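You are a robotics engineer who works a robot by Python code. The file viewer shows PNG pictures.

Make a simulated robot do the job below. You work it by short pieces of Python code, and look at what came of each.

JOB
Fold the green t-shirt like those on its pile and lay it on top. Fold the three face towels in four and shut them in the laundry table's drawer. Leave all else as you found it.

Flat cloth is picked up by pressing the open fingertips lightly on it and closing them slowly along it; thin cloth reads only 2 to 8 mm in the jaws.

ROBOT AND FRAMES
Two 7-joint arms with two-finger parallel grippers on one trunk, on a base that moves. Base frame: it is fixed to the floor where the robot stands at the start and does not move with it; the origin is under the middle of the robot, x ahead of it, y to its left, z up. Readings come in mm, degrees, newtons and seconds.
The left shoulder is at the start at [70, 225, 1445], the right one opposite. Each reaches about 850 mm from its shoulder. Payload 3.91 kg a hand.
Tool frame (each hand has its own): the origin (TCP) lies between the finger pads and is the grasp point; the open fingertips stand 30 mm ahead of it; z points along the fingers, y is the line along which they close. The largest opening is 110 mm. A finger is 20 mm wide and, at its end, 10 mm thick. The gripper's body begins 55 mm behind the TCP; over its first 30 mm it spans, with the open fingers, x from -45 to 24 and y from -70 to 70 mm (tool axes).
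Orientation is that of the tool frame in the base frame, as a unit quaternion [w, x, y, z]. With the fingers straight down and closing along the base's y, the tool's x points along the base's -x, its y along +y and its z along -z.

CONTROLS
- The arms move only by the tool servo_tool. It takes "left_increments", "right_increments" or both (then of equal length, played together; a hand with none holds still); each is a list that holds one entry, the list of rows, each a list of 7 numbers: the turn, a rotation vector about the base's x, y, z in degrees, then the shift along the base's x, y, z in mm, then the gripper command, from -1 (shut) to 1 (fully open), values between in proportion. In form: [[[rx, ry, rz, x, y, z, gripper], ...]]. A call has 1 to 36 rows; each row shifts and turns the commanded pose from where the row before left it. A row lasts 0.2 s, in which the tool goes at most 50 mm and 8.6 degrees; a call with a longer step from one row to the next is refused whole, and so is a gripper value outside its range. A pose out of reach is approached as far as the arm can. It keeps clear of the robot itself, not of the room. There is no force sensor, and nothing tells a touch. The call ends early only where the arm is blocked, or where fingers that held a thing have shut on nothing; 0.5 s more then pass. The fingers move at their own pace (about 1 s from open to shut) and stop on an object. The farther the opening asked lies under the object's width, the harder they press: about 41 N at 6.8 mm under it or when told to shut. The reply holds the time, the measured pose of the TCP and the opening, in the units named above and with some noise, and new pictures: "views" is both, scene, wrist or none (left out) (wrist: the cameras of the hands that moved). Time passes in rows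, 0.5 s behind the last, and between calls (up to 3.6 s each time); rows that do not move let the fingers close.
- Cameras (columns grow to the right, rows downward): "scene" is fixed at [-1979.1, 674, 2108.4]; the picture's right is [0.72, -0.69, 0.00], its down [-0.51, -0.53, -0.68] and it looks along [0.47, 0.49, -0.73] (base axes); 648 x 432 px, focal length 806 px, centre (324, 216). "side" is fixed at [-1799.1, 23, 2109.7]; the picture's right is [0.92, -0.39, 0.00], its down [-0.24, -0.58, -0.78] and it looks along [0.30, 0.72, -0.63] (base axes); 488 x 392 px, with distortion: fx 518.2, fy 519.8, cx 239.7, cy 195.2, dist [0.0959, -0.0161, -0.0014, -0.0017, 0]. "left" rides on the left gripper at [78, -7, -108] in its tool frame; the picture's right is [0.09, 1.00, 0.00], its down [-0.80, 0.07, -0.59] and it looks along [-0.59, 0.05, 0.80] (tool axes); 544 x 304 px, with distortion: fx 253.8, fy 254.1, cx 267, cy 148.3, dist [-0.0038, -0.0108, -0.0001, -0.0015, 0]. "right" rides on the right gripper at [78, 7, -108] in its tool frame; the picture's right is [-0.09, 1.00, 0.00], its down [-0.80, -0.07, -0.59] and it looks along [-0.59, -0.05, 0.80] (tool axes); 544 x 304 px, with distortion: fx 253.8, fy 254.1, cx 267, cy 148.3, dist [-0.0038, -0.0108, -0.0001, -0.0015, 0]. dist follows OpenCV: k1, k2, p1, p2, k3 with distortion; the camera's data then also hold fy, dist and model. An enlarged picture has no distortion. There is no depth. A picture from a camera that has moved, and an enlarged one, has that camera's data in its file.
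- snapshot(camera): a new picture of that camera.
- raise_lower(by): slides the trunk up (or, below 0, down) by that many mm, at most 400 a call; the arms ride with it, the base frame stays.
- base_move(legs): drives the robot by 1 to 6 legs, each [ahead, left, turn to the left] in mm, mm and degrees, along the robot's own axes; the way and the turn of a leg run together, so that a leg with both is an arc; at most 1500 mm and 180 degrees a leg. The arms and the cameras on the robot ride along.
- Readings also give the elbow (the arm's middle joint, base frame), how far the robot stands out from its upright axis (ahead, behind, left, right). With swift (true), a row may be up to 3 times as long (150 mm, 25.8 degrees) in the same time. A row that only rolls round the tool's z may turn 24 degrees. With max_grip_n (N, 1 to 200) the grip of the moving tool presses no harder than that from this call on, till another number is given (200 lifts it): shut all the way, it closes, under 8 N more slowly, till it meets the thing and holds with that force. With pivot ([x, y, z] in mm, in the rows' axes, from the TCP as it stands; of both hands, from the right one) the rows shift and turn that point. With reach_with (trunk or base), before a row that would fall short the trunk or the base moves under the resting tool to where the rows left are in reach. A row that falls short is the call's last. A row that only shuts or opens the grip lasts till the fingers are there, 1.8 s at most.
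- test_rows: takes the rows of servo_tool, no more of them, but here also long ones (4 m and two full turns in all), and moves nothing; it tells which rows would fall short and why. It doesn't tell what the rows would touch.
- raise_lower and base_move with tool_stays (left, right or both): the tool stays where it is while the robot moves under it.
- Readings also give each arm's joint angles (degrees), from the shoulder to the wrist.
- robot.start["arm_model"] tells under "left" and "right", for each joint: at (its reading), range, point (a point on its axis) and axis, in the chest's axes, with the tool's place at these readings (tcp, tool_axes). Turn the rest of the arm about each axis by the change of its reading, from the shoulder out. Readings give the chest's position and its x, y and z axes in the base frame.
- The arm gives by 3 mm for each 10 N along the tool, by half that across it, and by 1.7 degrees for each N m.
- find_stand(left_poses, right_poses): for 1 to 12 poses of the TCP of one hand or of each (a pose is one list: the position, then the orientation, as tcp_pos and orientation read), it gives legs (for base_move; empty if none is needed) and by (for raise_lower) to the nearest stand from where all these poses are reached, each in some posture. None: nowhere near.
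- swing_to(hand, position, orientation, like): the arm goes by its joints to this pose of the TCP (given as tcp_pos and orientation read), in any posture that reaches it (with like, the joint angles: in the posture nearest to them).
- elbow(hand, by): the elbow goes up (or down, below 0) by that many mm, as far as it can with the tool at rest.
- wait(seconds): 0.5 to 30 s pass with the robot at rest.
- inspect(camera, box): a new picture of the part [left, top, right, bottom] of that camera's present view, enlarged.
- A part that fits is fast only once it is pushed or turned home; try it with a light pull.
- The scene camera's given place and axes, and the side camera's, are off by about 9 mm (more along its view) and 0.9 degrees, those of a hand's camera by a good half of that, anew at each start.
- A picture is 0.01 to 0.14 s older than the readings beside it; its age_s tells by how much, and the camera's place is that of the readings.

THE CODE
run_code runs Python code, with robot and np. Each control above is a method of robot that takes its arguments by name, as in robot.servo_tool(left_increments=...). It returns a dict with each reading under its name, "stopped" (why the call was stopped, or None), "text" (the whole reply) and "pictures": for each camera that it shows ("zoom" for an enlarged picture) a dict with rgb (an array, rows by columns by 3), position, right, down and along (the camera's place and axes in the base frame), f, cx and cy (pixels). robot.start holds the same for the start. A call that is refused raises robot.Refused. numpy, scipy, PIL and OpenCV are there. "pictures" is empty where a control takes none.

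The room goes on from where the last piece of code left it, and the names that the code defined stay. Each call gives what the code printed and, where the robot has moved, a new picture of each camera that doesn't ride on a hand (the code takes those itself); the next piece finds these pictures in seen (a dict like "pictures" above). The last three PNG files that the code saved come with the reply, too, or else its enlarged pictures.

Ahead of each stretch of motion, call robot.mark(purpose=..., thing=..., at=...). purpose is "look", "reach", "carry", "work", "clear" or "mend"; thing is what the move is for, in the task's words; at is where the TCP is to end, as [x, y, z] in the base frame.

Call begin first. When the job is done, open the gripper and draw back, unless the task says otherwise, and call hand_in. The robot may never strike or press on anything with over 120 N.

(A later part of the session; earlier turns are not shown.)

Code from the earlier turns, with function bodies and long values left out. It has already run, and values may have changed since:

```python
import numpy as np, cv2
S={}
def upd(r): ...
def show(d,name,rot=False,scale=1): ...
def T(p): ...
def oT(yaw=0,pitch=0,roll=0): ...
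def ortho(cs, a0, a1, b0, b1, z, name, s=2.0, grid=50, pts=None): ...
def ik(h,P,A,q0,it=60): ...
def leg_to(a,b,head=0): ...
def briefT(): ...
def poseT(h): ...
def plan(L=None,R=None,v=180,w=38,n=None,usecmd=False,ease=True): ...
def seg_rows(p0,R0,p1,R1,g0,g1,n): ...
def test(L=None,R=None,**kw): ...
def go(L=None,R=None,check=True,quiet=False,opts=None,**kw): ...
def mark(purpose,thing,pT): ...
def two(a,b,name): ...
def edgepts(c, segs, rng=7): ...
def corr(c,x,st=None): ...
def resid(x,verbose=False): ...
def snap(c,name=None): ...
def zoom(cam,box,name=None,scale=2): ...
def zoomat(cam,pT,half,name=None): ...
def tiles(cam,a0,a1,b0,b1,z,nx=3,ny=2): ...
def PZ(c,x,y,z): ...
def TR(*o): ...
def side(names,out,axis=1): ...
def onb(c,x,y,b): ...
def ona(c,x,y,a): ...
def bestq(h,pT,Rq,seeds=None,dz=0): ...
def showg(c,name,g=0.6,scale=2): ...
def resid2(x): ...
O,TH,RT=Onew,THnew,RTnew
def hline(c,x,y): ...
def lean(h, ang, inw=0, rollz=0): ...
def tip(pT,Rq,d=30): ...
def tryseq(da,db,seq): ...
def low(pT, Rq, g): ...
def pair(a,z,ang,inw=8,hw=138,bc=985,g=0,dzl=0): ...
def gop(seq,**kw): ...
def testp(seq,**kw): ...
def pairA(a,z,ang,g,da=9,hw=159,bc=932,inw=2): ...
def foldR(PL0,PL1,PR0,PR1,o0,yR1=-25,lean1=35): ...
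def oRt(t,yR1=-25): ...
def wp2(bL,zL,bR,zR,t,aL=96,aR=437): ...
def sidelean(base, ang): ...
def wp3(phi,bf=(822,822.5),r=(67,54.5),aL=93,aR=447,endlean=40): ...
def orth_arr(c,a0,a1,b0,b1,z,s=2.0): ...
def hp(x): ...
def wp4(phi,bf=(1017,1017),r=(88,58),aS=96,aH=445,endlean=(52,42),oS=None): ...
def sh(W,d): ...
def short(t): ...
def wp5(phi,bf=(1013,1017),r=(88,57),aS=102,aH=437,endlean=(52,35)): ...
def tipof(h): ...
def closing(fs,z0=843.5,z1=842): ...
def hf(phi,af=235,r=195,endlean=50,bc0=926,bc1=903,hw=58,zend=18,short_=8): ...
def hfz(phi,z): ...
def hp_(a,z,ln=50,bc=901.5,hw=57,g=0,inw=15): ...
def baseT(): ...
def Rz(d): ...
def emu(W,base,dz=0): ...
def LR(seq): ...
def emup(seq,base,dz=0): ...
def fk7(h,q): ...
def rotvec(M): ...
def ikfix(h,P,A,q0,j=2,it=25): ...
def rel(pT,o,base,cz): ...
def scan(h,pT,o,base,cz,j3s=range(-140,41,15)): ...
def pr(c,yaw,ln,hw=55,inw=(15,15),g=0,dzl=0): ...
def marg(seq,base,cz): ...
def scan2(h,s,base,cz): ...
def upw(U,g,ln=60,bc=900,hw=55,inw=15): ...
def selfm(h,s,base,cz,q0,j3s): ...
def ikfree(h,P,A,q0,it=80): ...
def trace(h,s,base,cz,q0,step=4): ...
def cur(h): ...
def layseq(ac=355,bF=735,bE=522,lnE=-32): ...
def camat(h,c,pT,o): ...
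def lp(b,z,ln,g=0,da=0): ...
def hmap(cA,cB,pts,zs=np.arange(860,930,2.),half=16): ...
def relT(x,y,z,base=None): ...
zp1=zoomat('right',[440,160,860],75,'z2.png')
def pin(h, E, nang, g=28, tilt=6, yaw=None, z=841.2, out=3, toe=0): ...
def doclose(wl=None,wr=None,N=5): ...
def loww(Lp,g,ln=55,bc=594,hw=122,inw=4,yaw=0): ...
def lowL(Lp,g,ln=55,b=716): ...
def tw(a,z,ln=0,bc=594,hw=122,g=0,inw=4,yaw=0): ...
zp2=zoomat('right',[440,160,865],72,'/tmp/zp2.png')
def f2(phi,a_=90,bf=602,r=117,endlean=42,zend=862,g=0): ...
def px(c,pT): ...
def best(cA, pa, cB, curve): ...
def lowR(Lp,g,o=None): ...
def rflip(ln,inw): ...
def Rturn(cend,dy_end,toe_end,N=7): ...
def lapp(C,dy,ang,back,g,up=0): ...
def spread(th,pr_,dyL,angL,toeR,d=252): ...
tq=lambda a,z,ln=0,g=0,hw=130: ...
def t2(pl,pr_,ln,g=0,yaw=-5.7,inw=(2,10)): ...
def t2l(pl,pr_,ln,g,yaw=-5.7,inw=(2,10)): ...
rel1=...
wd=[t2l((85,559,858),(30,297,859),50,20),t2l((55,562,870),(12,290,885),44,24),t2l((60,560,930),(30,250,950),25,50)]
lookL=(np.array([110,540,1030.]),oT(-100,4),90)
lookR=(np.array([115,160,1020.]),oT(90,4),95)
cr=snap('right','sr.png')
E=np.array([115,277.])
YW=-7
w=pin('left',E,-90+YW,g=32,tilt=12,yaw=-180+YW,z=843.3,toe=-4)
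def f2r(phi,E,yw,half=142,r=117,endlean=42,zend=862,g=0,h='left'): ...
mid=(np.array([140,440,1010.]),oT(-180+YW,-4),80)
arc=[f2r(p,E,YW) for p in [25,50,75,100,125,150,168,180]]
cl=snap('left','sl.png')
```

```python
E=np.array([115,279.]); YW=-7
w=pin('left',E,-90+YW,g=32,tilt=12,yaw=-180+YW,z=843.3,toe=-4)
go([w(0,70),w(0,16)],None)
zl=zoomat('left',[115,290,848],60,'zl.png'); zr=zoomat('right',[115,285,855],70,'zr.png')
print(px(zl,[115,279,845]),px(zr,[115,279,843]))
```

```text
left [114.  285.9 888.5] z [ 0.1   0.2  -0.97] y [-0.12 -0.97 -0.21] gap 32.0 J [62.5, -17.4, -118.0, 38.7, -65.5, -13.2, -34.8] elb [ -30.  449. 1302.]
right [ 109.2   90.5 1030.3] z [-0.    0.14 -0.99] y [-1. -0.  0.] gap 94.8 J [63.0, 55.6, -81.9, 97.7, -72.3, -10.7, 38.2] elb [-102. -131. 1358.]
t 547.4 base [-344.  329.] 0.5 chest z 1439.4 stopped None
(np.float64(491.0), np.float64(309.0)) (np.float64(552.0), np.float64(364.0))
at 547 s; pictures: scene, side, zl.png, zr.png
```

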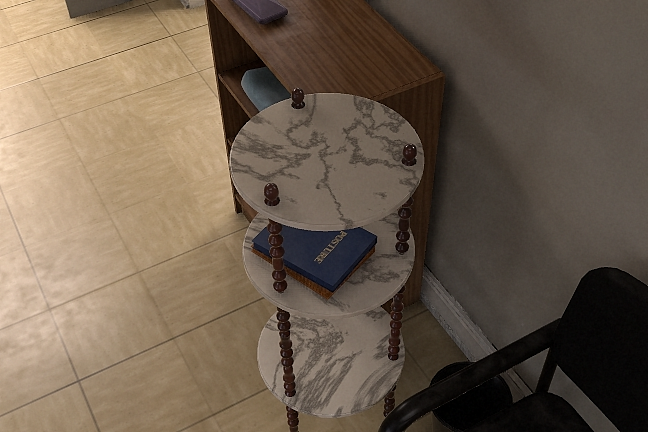

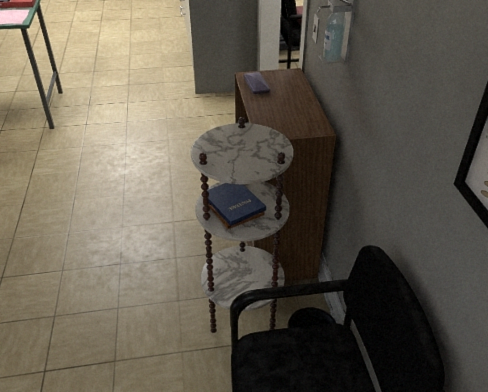

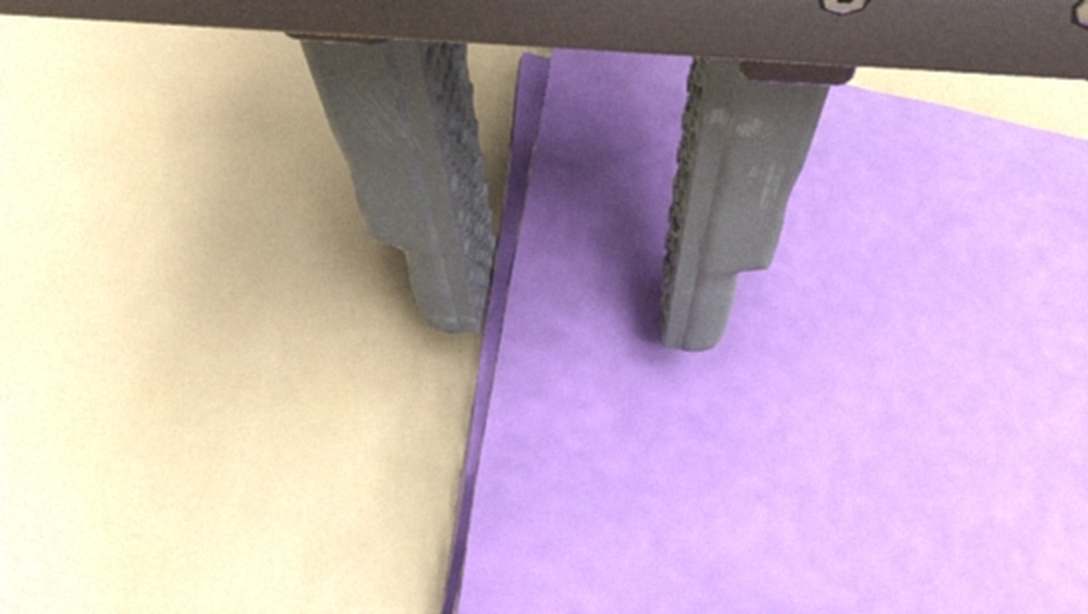

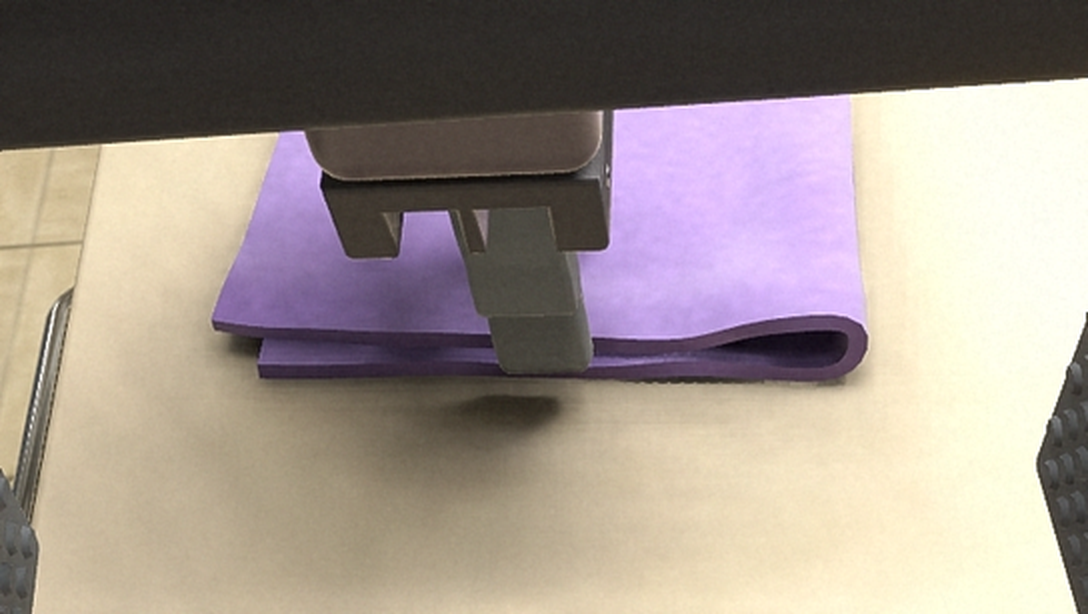

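```python
E=np.array([115,277.5])
w=pin('left',E,-90+YW,g=32,tilt=12,yaw=-180+YW,z=843.3,toe=-4)
go([w(0,5),w()],None,v=40,usecmd=True,quiet=True)
doclose(w,None)
zl=zoomat('left',[115,290,848],60,'zl.png'); zr=zoomat('right',[115,285,855],70,'zr.png')
```

```text
left [115.1 297.5 874.1] z [ 0.1   0.2  -0.97] y [-0.12 -0.97 -0.21] gap 6.5 J [39.7, -6.8, -65.5, 42.4, -55.5, -63.3, -78.3] elb [ -79.  502. 1218.]
right [ 108.7   90.1 1030.1] z [-0.    0.14 -0.99] y [-1. -0.  0.] gap 94.8 J [62.9, 55.5, -81.9, 97.5, -72.1, -10.7, 38.1] elb [-101. -131. 1358.]
t 551.1 base [-344.  329.] 0.5 chest z 1440.2 stopped None
at 551 s; pictures: scene, side, zl.png, zr.png
```

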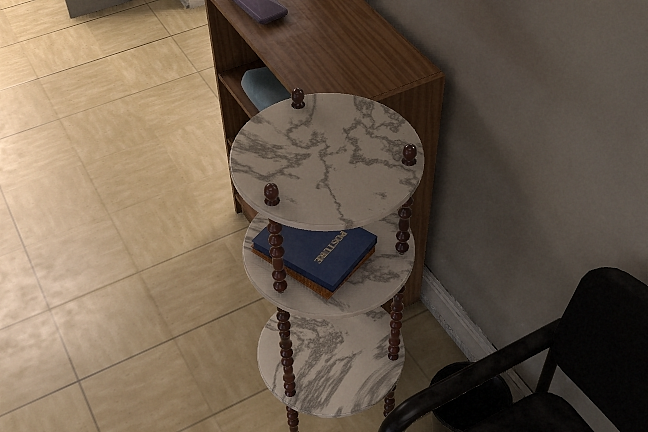

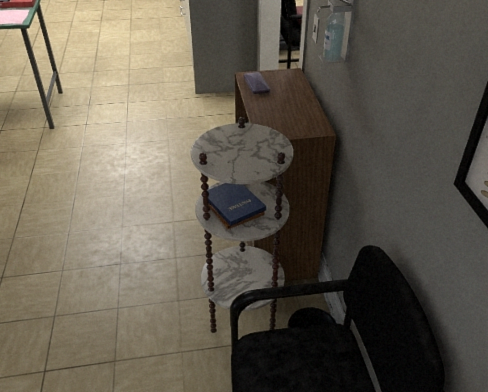

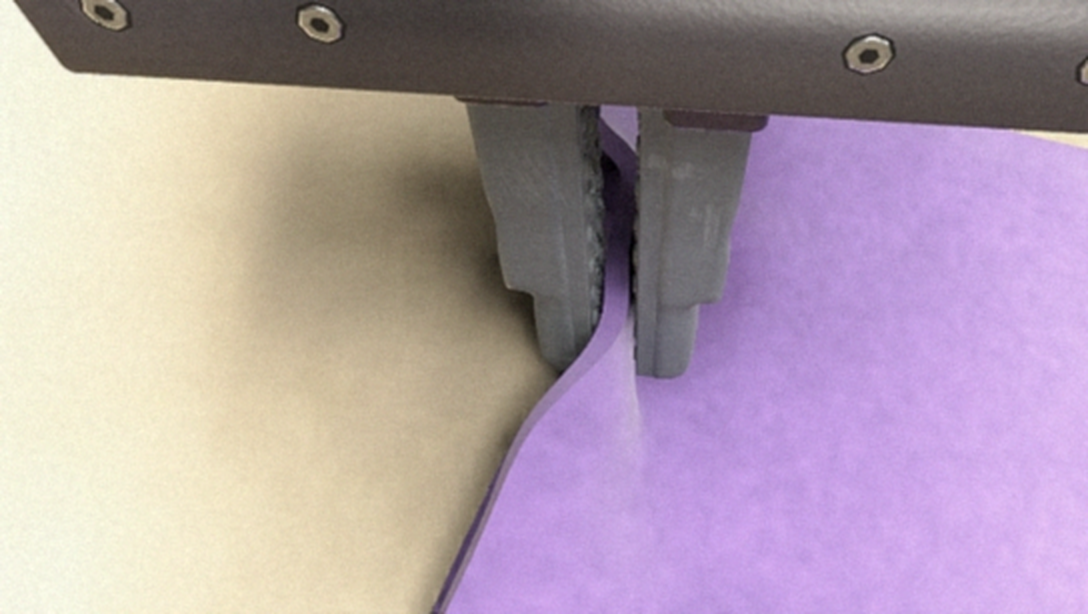

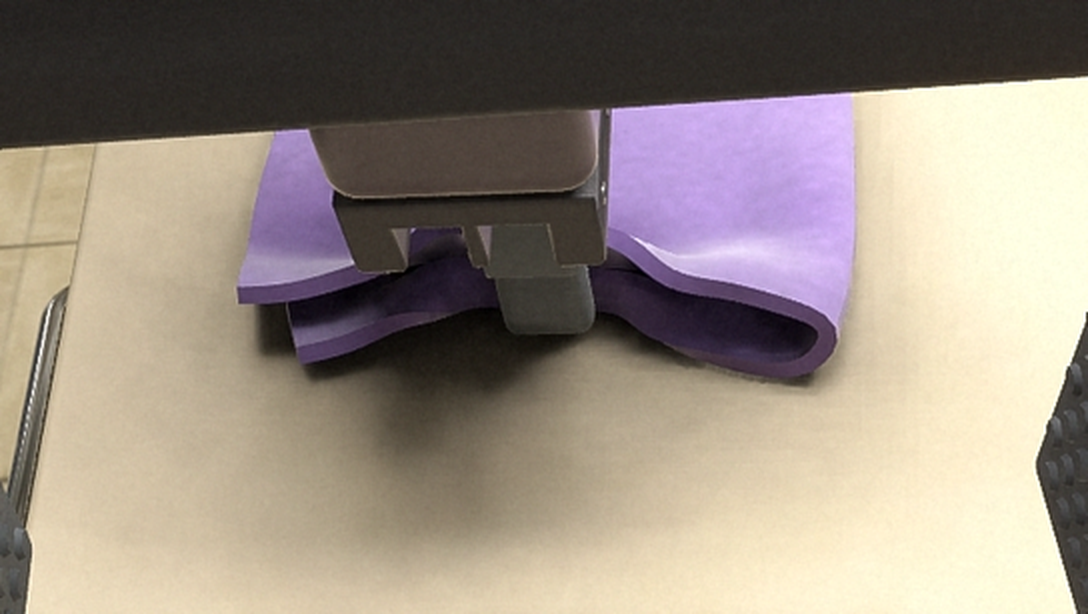

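```python
arc=[f2r(p,E,YW) for p in [25,50,75,100,125,150,168,180]]
print(short(test(arc,None)))
mark('work','purple face towel',arc[-1][0])
go(arc[:4],None,v=110,usecmd=True)
cl=snap('left','sl.png'); zr=zoomat('right',[130,400,880],130,'zr.png')
```

```text
(15, 'every row is in reach')
left [133.4 447.8 994.3] z [ 0.03 -0.31 -0.95] y [-0.11 -0.95  0.3 ] gap 6.2 J [39.6, 34.4, -52.5, 84.8, -75.4, -25.4, -67.8] elb [-103.  711. 1250.]
right [ 108.9   90.8 1030.1] z [-0.    0.14 -0.99] y [-1. -0.  0.] gap 94.8 J [62.9, 55.6, -81.9, 97.6, -72.1, -10.6, 38.0] elb [-102. -131. 1358.]
t 554.7 base [-344.  329.] 0.5 chest z 1439.8 stopped None
at 555 s; pictures: scene, side, sl.png, zr.png
```

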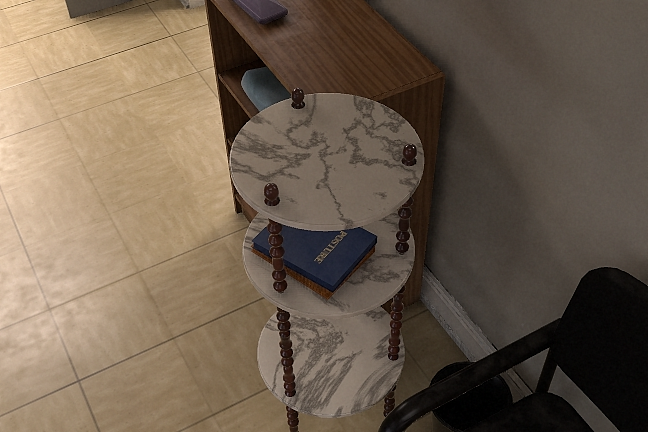

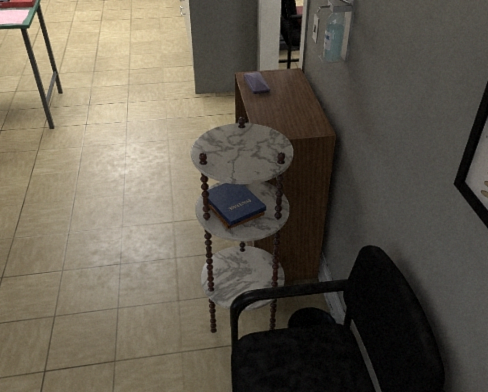

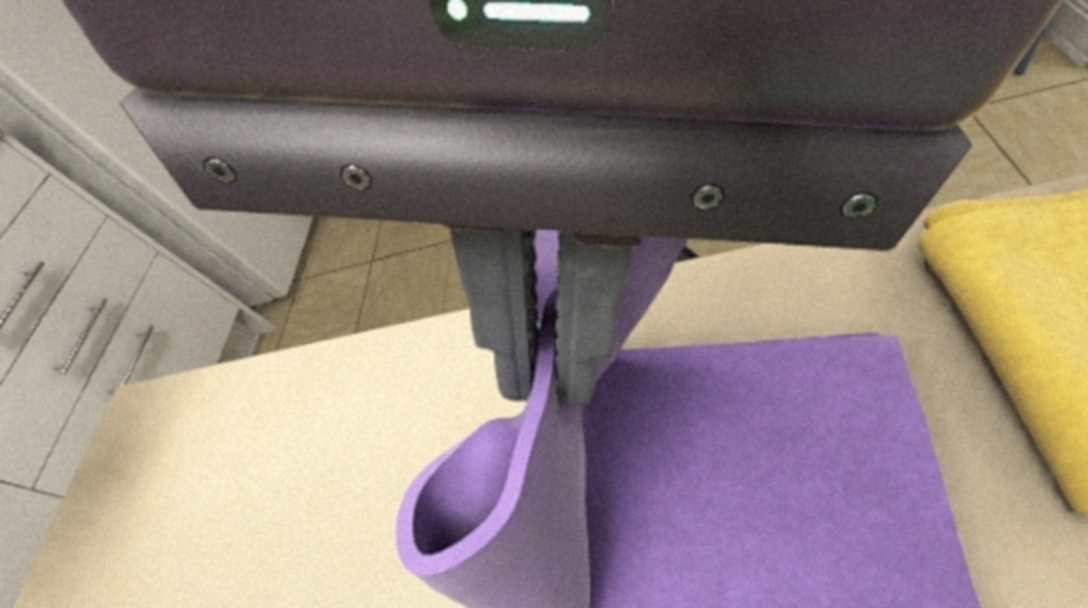

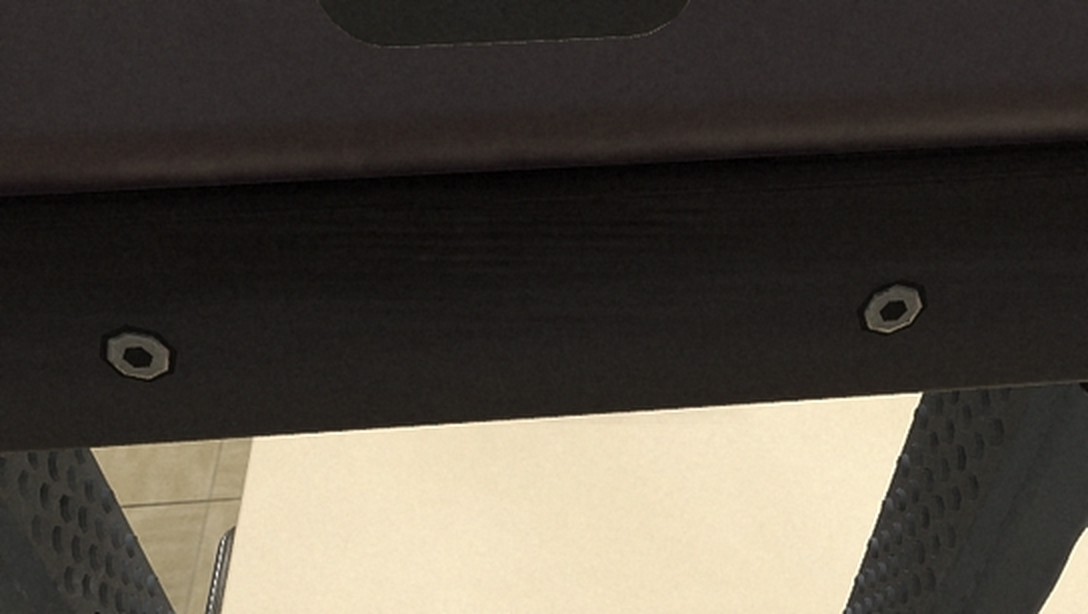

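```python
print(PZ(cl,897,337,848))
arc2=[f2r(125,E,YW,r=112),f2r(150,E,YW,r=112),f2r(168,E,YW,r=116),f2r(180,E,YW,r=119)]
go(arc2,None,v=100,usecmd=True)
cl=snap('left','sl.png'); zl=zoom('left',[300,260,900,600],'zl.png')
```

```text
[ 84.4 581.6 848. ]
left [146.7 556.9 883.9] z [-0.02 -0.67 -0.74] y [-0.09 -0.74  0.67] gap 6.0 J [42.3, 29.4, -56.5, 31.7, -69.1, 16.7, -112.5] elb [ -86.  688. 1248.]
right [ 108.8   91.3 1030.2] z [-0.    0.14 -0.99] y [-1. -0.  0.] gap 94.8 J [62.9, 55.6, -81.9, 97.6, -72.1, -10.6, 38.0] elb [-102. -131. 1358.]
t 558.1 base [-344.  329.] 0.5 chest z 1439.8 stopped None
at 558 s; pictures: scene, side, sl.png, zl.png
```

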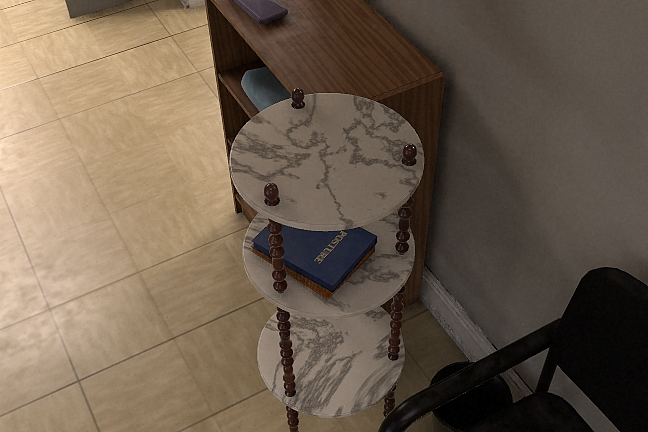

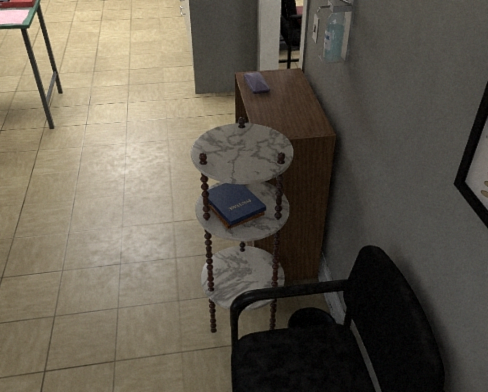

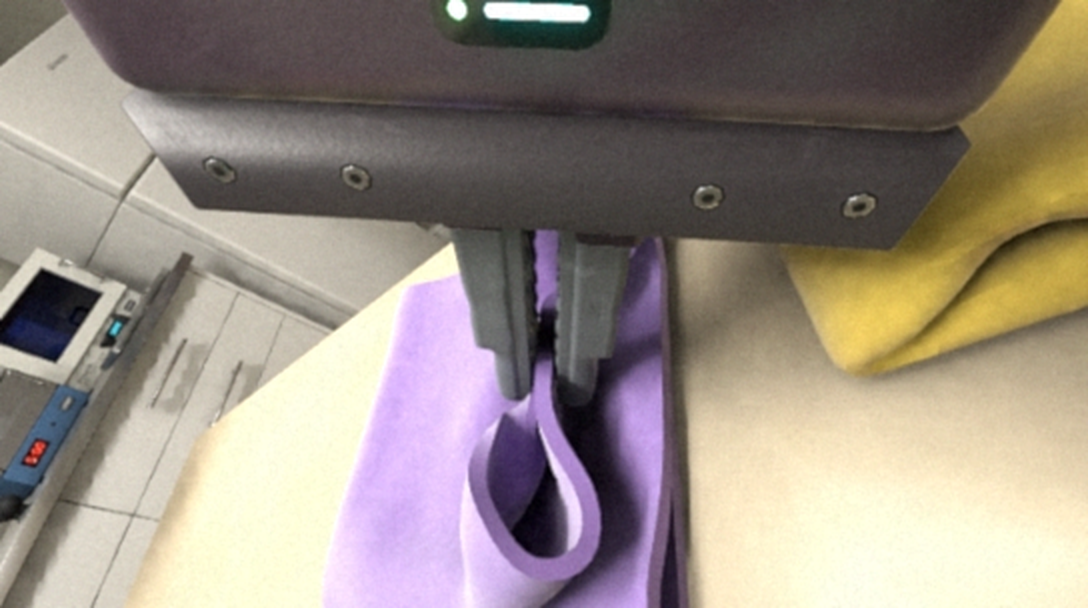

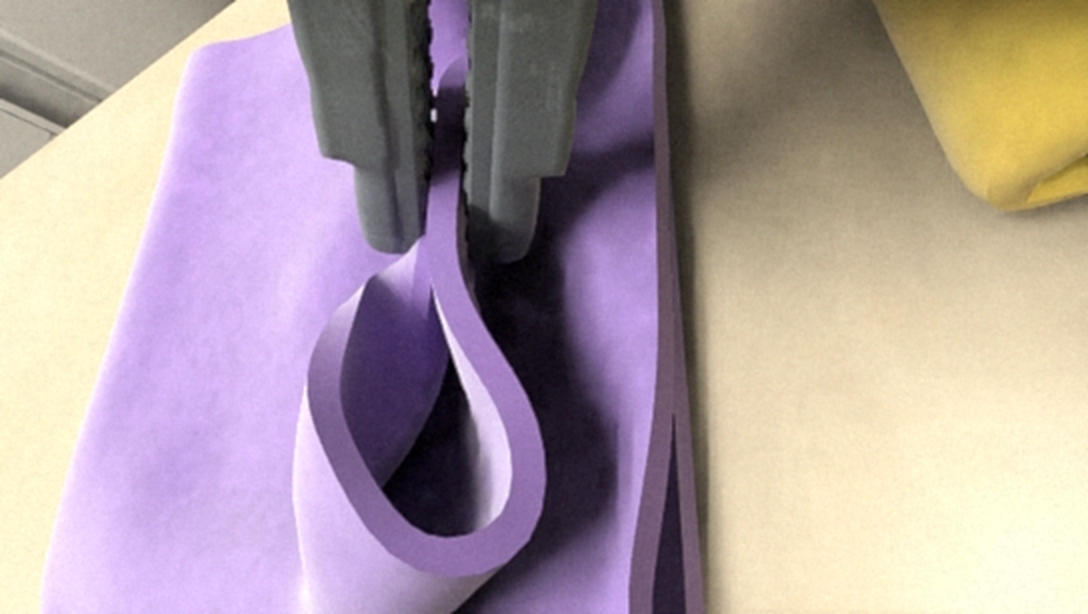

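```python
p0,o0,_=arc2[-1]; u=Rz(YW).apply([0,1,0])
mark('clear','purple face towel',p0+u*60+[0,0,120])
go([(p0+[0,0,2.5],o0,10),(p0+[0,0,5],o0,20),(p0+[0,0,5],o0,20)],None,n=[1,1,1],usecmd=True,ease=False,quiet=True)
go([(p0+u*35+[0,0,10],o0,20),(p0+u*58+[0,0,35],o0,24)],None,v=70,usecmd=True,quiet=True,ease=False)
lookL=(np.array([200,520,1030.]),oT(-180,-4),90)
go([(p0+u*45+[10,0,90],Rz(YW)*sidelean(oT(-180,-4),22),50),lookL],None,usecmd=True)
cl=snap('left','sl.png'); ortho([cl],-30,300,360,800,858,'ol.png'); show(cl,'sl.png',True,2)
```

```text
left [ 200.3  520.1 1028.7] z [ 0.07 -0.   -1.  ] y [ 0. -1.  0.] gap 89.8 J [63.4, 33.7, -74.8, 74.2, -79.4, -23.4, -55.5] elb [ -42.  706. 1328.]
right [ 108.9   90.8 1030.1] z [-0.    0.14 -0.99] y [-1. -0.  0.] gap 94.8 J [62.8, 55.7, -81.9, 97.6, -72.0, -10.7, 38.0] elb [-102. -131. 1358.]
t 563.6 base [-344.  329.] 0.5 chest z 1440.4 stopped None
at 564 s; pictures: scene, side, ol.png, sl.png
```

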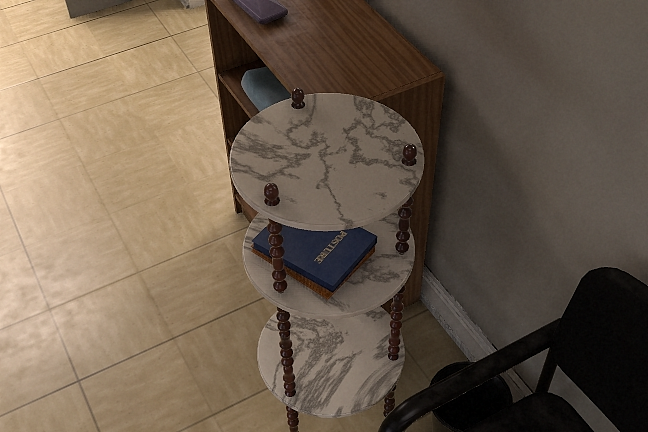

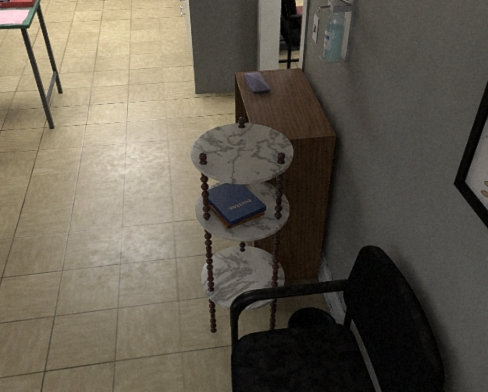

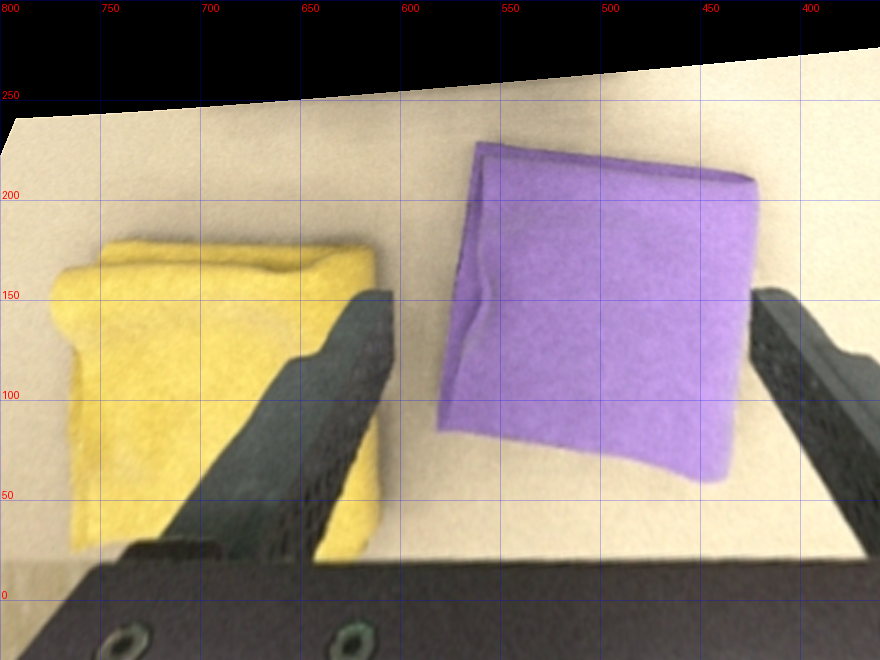

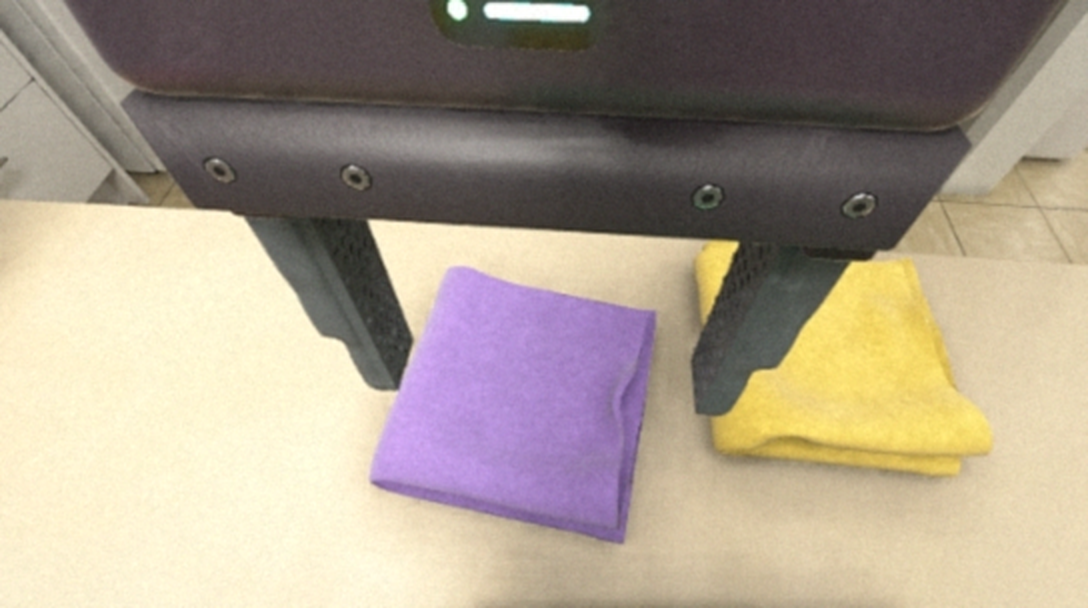

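```python
zl=zoomat('left',[150,540,858],80,'zl.png'); cr=snap('right','sr.png'); zr=zoomat('right',[440,150,865],130,'zr.png')
```

```text
at 564 s; pictures: zl.png, sr.png, zr.png
```

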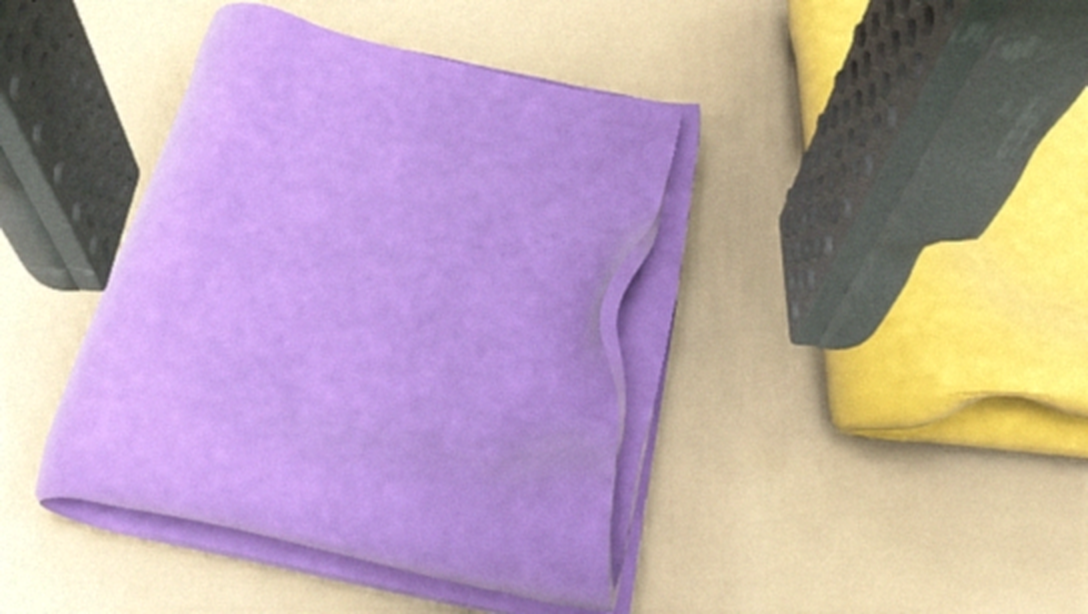

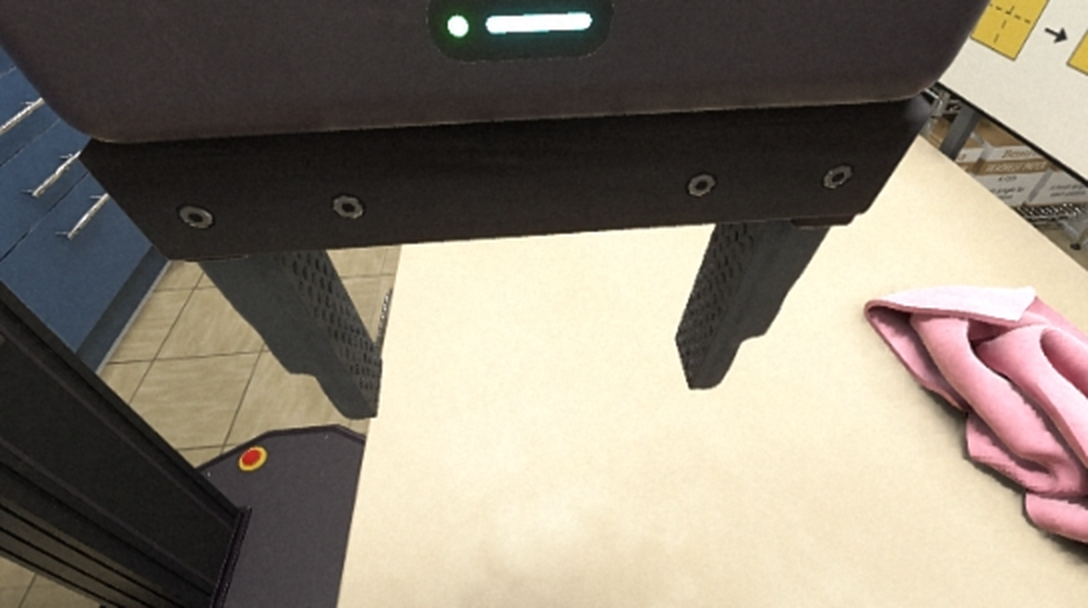

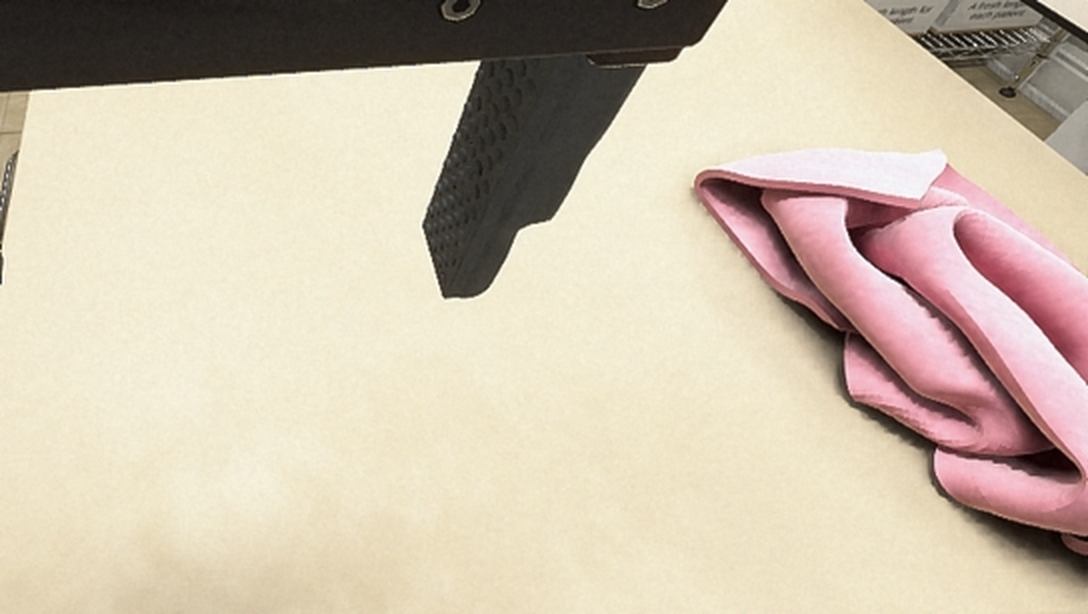

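```python
zp3=zr
show(zp1,'a1.png',True,2); show(zp2,'a2.png',True,2)
print(T(zp1['position']).round(),T(zp2['position']).round())
```

```text
[  98.  166. 1262.] [ 143.  -10. 1221.]
at 564 s; pictures: a1.png, a2.png
```

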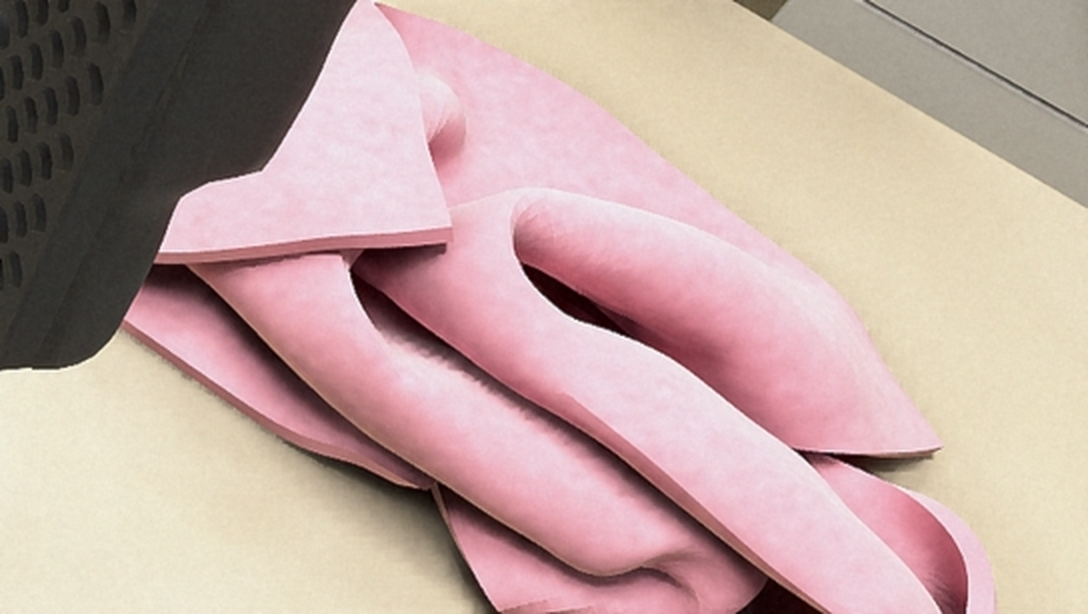

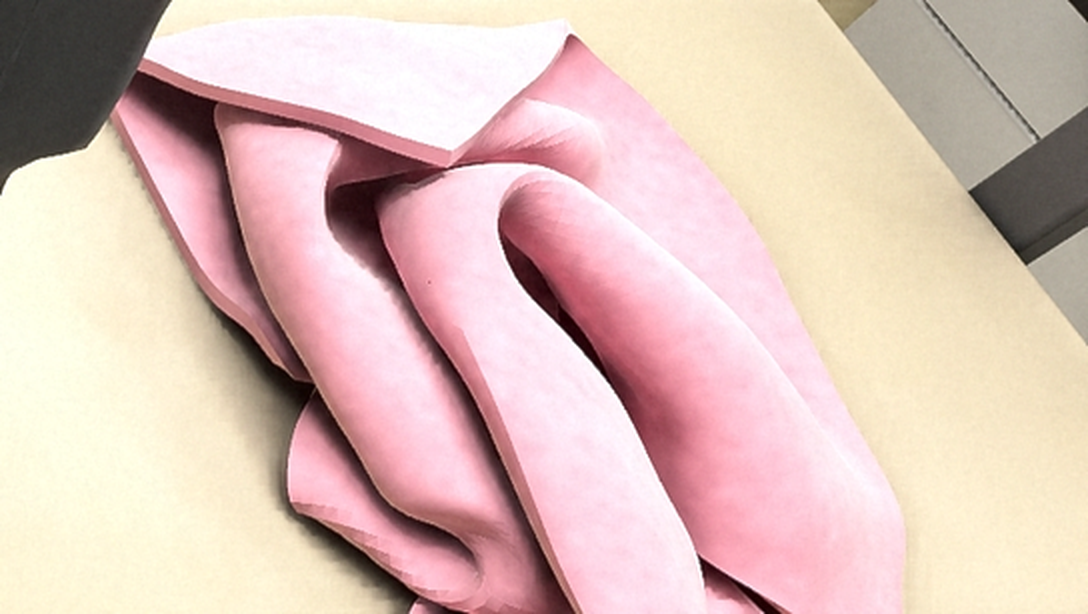

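```python
print('A',TR((zp1,451,228),(zp2,452,151),(zp3,922,199)))
print('farfold',TR((zp1,375,2),(zp2,570,22),(zp3,943,151)))
print('Bc',PZ(zp1,942,447,846),PZ(zp1,942,447,852))
for p in [(900,395),(840,300),(760,235),(680,170),(600,100),(500,50),(400,10)]: print(p,PZ(zp1,*p,846))
for p in [(880,452),(800,447)]: print('side',PZ(zp1,*p,846))
eA=[(452,151),(380,132),(300,108),(220,92),(140,60)]
for p in [(400,231),(350,236),(260,250),(160,253)]: print('near edge',best(zp1,p,zp2,eA))
eB=[(452,151),(480,127),(520,95),(555,60),(570,32)]
for p in [(442,190),(430,145),(415,70)]: print('top edge',best(zp1,p,zp2,eB))
print('ridge',TR((zp1,530,188),(zp2,520,165)), TR((zp1,350,255),(zp2,338,140)))
print(hmap(zp1,zp2,[(415,175),(405,175),(400,185),(390,190),(425,175),(415,165),(395,170),(380,195)],zs=np.arange(850,905,1.5),half=9))
```

```text
A (array([414.5, 185.2, 896.8]), [0.9, 0.1, 0.9])
farfold (array([489.8, 239.5, 867.8]), [0.6, 0.4, 0.2])
Bc [488.5  73.5 846. ] [482.8  74.8 852. ]
(900, 395) [495.1  86.5 846. ]
(840, 300) [511.1 108.6 846. ]
(760, 235) [515.1 131.6 846. ]
(680, 170) [519.4 155.8 846. ]
(600, 100) [525.4 182.1 846. ]
(500, 50) [521.1 210.  846. ]
(400, 10) [513.3 237.1 846. ]
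side [476.   83.3 846. ]
side [463.1  97.2 846. ]
near edge (np.float64(0.004622420257134462), array([401., 138.]), array([409.4, 193.7, 890.5]))
near edge (np.float64(0.035597260189274046), array([353., 124.]), array([403.3, 201.4, 885.9]))
near edge (np.float64(0.20578378798189645), array([263., 101.]), array([389.4, 214.7, 879.2]))
near edge (np.float64(0.16283996312546942), array([183.,  77.]), array([381.1, 233. , 865.1]))
top edge (np.float64(0.1466655920451088), array([472., 134.]), array([426.7, 193. , 890.9]))
top edge (np.float64(0.08610103757192887), array([500., 111.]), array([441.6, 202.5, 885. ]))
top edge (np.float64(0.009845406708265591), array([546.,  69.]), array([465.9, 218.2, 878.5]))
ridge (array([427.8, 178.3, 902.1]), [3.2, 3.2]) (array([399.6, 198.6, 884. ]), [0.5, 0.5])
[(415, 175, np.float64(860.5), np.float64(0.97)), (405, 175, np.float64(859.0), np.float64(0.95)), (400, 185, np.float64(850.0), np.float64(0.89)), (390, 190, np.float64(850.0), np.float64(0.98)), (425, 175, np.float64(856.0), np.float64(0.96)), (415, 165, np.float64(869.5), np.float64(0.98)), (395, 170, np.float64(859.0), np.float64(0.95)), (380, 195, np.float64(850.0), np.float64(0.97))]
at 564 s; pictures: none, as the robot has not moved
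```

```python
A=np.array([414.5,185.2,896.8]); Bc=np.array([487,74.])
def oA(head,ln,toe=0):
    # left hand; fingers lean by ln toward heading 'head', closing axis in that vertical plane, camera on the left of it
    return Rz(head)*lean('left',ln,toe)
for base,dz in [((-150,300,0),0),((-150,300,-15),0),((-150,300,-15),-120),((-130,315,-25),-100),((-190,240,0),-120),((-190,240,-12),-120)]:
    out=[]
    for head,ln in [(80,40),(60,40),(45,45),(60,25)]:
        o=oA(head,ln); W=[(np.array([300,380,1030.]),oT(-90+base[2]),60),(np.array([380,250,1000.]),oA(head*0.6,ln*0.6),40),(tip(A+[8,16,-12],o),o,30)]
        t=short(test(emu(W,base,dz),None)); out.append('ok' if t[1]=='every row is in reach' else t[1][0][2:]+(t[1][0][1][-8:],))
    wr=pin('right',Bc+[8,16],-15,g=28,tilt=6)
    t=short(test(None,emu([(np.array([350,80,1020.]),oT(90+base[2]),60),wr(0,60),wr()],base,dz)))
    print(base,dz,out,'R',t[1])
```

```text
(-150, 300, 0) 0 [('the arm would meet the', '24.0', ', 24, 25'), ('the arm would meet the', '20.0', ', 21, 22'), ('the arm would meet the', '29.0', '21, 22'), ('the arm would meet the', '14.0', ', 21, 22')] R [('right', '7, 8, 9', 'joint 3 at its end (1 ', '27.0')]
(-150, 300, -15) 0 [('the arm would meet the', '5.0', ', 25, 26'), ('the arm would meet the', '21.0', '24'), ('the arm would meet the', '10.0', '23'), 'ok'] R [('right', '10, 11, 12, 13', 'the arm is stretched', '21.0')]
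(-150, 300, -15) -120 [('joint 2, 5 at its end ', '11.0', ', 25, 26'), ('the arm would meet the', '4.0', '23, 24'), ('the arm would meet the', '19.0', '23'), 'ok'] R [('right', '10, 11, 12, 13', 'joint 3 at its end (1 ', '18.0')]
(-130, 315, -25) -100 [('joint 3, 5 at its end ', '8.0', '27, 28'), ('joint 5 at its end (1 ', '6.0', '25'), 'ok', 'ok'] R [('right', '11, 12, 13, 15', 'the arm would meet the', '18.0')]
(-190, 240, 0) -120 [('the arm would meet the', '20.0', ', 24, 25'), ('the arm would meet the', '7.0', ', 21, 22'), 'ok', ('the arm would meet the', '20.0', '21')] R [('right', '10, 11, 12', 'joint 3 at its end (1 ', '34.0')]
(-190, 240, -12) -120 [('joint 5 at its end (1 ', '24.0', '25, 26'), ('joint 5 at its end (1 ', '20.0', '24'), 'ok', 'ok'] R [('right', '10, 11, 12, 13, 14', 'joint 3 at its end (1 ', '16.0')]
at 564 s; pictures: scene, side
```

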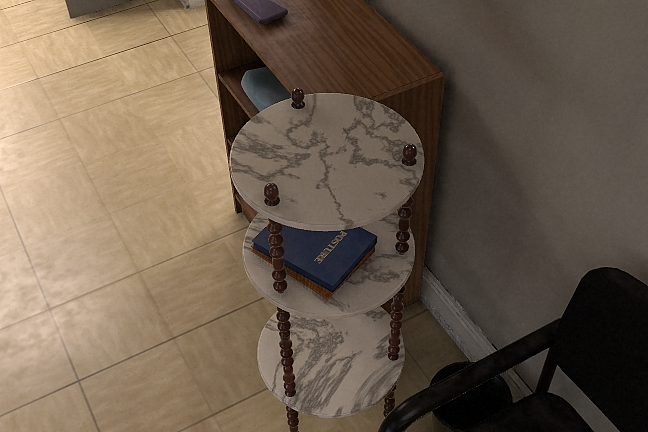

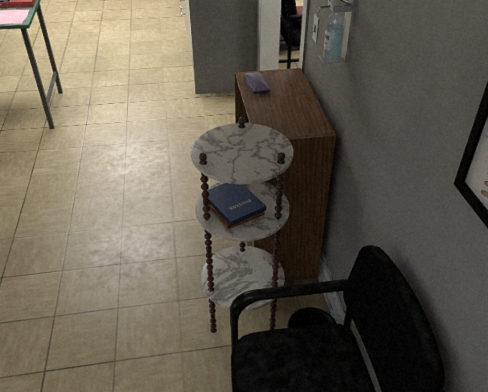

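```python
def tst(base,dz,head,ln,toeR=10):
    o=oA(head,ln); hb=base[2]
    wr=pin('right',Bc+[5,14],-25,g=28,tilt=5,toe=toeR)
    L=[(np.array([330,430,1030.]),oT(-90+hb),60),(np.array([390,280,1000.]),oA(head*0.6,ln*0.6),40),(tip(A+[8,16,-12],o),o,30),(np.array([400,250,980.]),oA(head*0.6,ln*0.5),0),(np.array([400,350,990.]),oA(0,0),0),(np.array([400,350,990.]),oA(0,0),0)]
    R=[(np.array([330,20,1030.]),oT(90+hb),60),(np.array([400,-20,1030.]),oT(90+hb),60),(np.array([420,-30,1030.]),oT(90+hb),60),(np.array([440,0,1000.]),oT(80+hb),60),wr(0,60),wr()]
    t=short(test(emu(L,base,dz),emu(R,base,dz)))
    return t[0],('ok' if t[1]=='every row is in reach' else [(x[0],x[1][:6],x[1][-6:],x[2],x[3]) for x in t[1]])
for base,dz in [((-100,335,-10),-100),((-100,335,-20),-100),((-100,335,-20),-180),((-70,350,-20),-100),((-70,350,-28),-100),((-70,350,-20),0)]:
    for head,ln in [(60,35),(45,40)]:
        print(base,dz,head,ln,tst(base,dz,head,ln))
```

```text
(-100, 335, -10) -100 60 35 (35, [('left', '22, 23', '22, 23', 'the arm would meet the', '28.0')])
(-100, 335, -10) -100 45 40 (33, [('left', '21, 22', '21, 22', 'the arm would meet the', '19.0')])
(-100, 335, -20) -100 60 35 (36, [('left', '24', '24', 'the arm would meet the', '19.0'), ('right', '35, 36', '35, 36', 'joint 3 at its end (1 ', '11.0')])
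(-100, 335, -20) -100 45 40 (34, [('left', '23', '23', 'the arm would meet the', '11.0'), ('right', '33, 34', '33, 34', 'joint 3 at its end (1 ', '11.0')])
(-100, 335, -20) -180 60 35 (36, [('left', '24', '24', 'joint 2, 5 at its end ', '11.0')])
(-100, 335, -20) -180 45 40 (34, [('left', '23', '23', 'the arm would meet the', '11.0')])
(-70, 350, -20) -100 60 35 (36, [('left', '24', '24', 'the arm would meet the', '26.0')])
(-70, 350, -20) -100 45 40 (34, [('left', '23', '23', 'the arm would meet the', '22.0')])
(-70, 350, -28) -100 60 35 (37, [('right', '30, 31', '31, 32', 'joint 3 at its end (1 ', '3.0')])
(-70, 350, -28) -100 45 40 (35, [('right', '33, 34', '34, 35', 'joint 3 at its end (1 ', '3.0')])
(-70, 350, -20) 0 60 35 (36, [('left', '23, 30', '33, 34', 'the arm would meet the', '10.0'), ('right', '34, 35', '35, 36', 'joint 3 at its end (1 ', '10.0')])
(-70, 350, -20) 0 45 40 (34, [('right', '32, 33', '33, 34', 'joint 3 at its end (1 ', '9.0')])
at 564 s; pictures: scene, side
```

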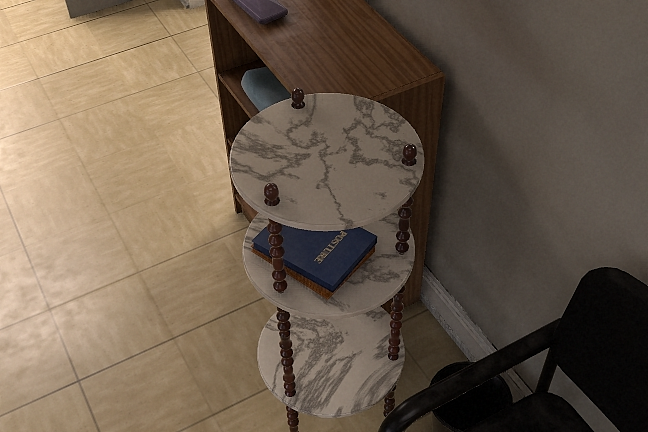

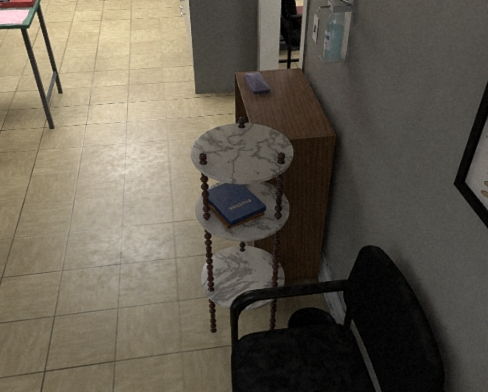

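```python
for base,dz in [((-80,345,-28),-150),((-80,345,-28),-200),((-95,335,-26),-170),((-70,350,-31),-170)]:
    for head,ln in [(60,35),(50,45),(70,40)]:
        print(base,dz,head,ln,tst(base,dz,head,ln,toeR=15))
print({k:v for k,v in S.items() if 'out' in k or 'chest' in k})
```

```text
(-80, 345, -28) -150 60 35 (37, 'ok')
(-80, 345, -28) -150 50 45 (36, [('left', '25', '25', 'joint 5 at its end (1 ', '10.0'), ('right', '36', '36', 'joint 3 at its end (1 ', '7.0')])
(-80, 345, -28) -150 70 40 (41, [('left', '21', '21', 'joint 3, 5 at its end ', '13.0')])
(-80, 345, -28) -200 60 35 (37, 'ok')
(-80, 345, -28) -200 50 45 (36, [('left', '25', '25', 'the arm would meet the', '10.0')])
(-80, 345, -28) -200 70 40 (41, [('left', '21', '21', 'the arm would meet the', '13.0')])
(-95, 335, -26) -170 60 35 (37, 'ok')
(-95, 335, -26) -170 50 45 (36, [('left', '25', '25', 'the arm would meet the', '10.0')])
(-95, 335, -26) -170 70 40 (41, [('left', '20', '20', 'joint 2, 3, 5 at its e', '15.0')])
(-70, 350, -31) -170 60 35 (38, 'ok')
(-70, 350, -31) -170 50 45 (36, 'ok')
(-70, 350, -31) -170 70 40 (42, [('left', '21', '21', 'joint 3, 5 at its end ', '8.0')])
{'stands out': [640.0, 260.0, 450.0, 530.0], 'chest position': [409.8, 226.2, 1440.4], 'chest axes': [[0.9669, -0.2549, -0.0045], [0.2549, 0.967, 0.0005], [0.0043, -0.0016, 1.0]], "left joints allow a turn about the tool's z of": [140.0, -230.0], "right joints allow a turn about the tool's z of": [140.0, -220.0], 'right hand out of reach, approached as far as the arm can': 'row 1', 'left hand out of reach, approached as far as the arm can': 'row 1'}
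at 564 s; pictures: scene, side
```

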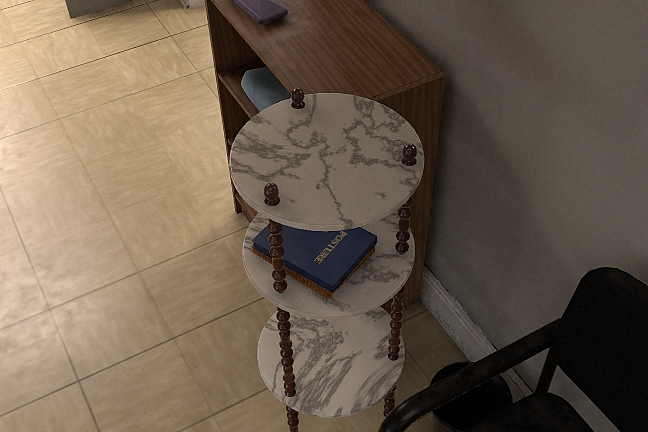

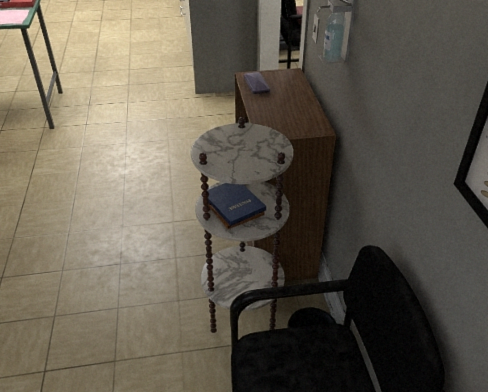

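```python
nb=(-90,340,-28)
Lg=emu([(np.array([400,345,1040.]),oT(-90-10,0),90)],nb)[0]; Rg=emu([(np.array([400,-20,1040.]),oT(90-10,4),95)],nb)[0]
print(Lg[0].round(),Rg[0].round(),short(test([Lg],[Rg])))
mark('reach','pink face towel',[400,345,1040])
go([Lg],[Rg],quiet=True)
upd(robot.base_move(legs=[leg_to(*nb)])); briefT()
upd(robot.raise_lower(by=-150,tool_stays='both')); briefT()
cl=snap('left','sl.png'); cr=snap('right','sr.png')
```

```text
[  85.  567. 1040.] [ 259.  246. 1040.] (15, 'every row is in reach')
left [ 397.7  346.8 1042.1] z [-0. -0. -1.] y [ 0.98 -0.18 -0.  ] gap 89.8 J [75.2, 53.4, -96.7, 104.3, -73.7, -13.0, 67.3] elb [ 350.  620. 1388.]
right [ 396.3  -19.6 1041.6] z [ 0.02  0.06 -1.  ] y [-0.98  0.18 -0.01] gap 94.8 J [77.3, 9.2, -93.6, 43.9, -75.5, -1.2, 16.9] elb [ 110.  -54. 1373.]
t 570.4 base [-89. 336.] -28.0 chest z 1439.8 stopped None
left [ 399.9  346.  1041.5] z [-0. -0. -1.] y [ 0.98 -0.18 -0.  ] gap 89.8 J [105.8, 55.6, -105.5, 115.3, -83.8, 7.0, 76.6] elb [ 347.  630. 1335.]
right [ 397.8  -20.1 1041.4] z [ 0.01  0.06 -1.  ] y [-0.98  0.18 -0.  ] gap 94.8 J [97.3, 13.2, -101.0, 57.6, -83.8, 14.0, 27.0] elb [ 103.  -74. 1324.]
t 573.2 base [-89. 336.] -28.0 chest z 1289.8 stopped None
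at 573 s; pictures: scene, side, sl.png, sr.png
```

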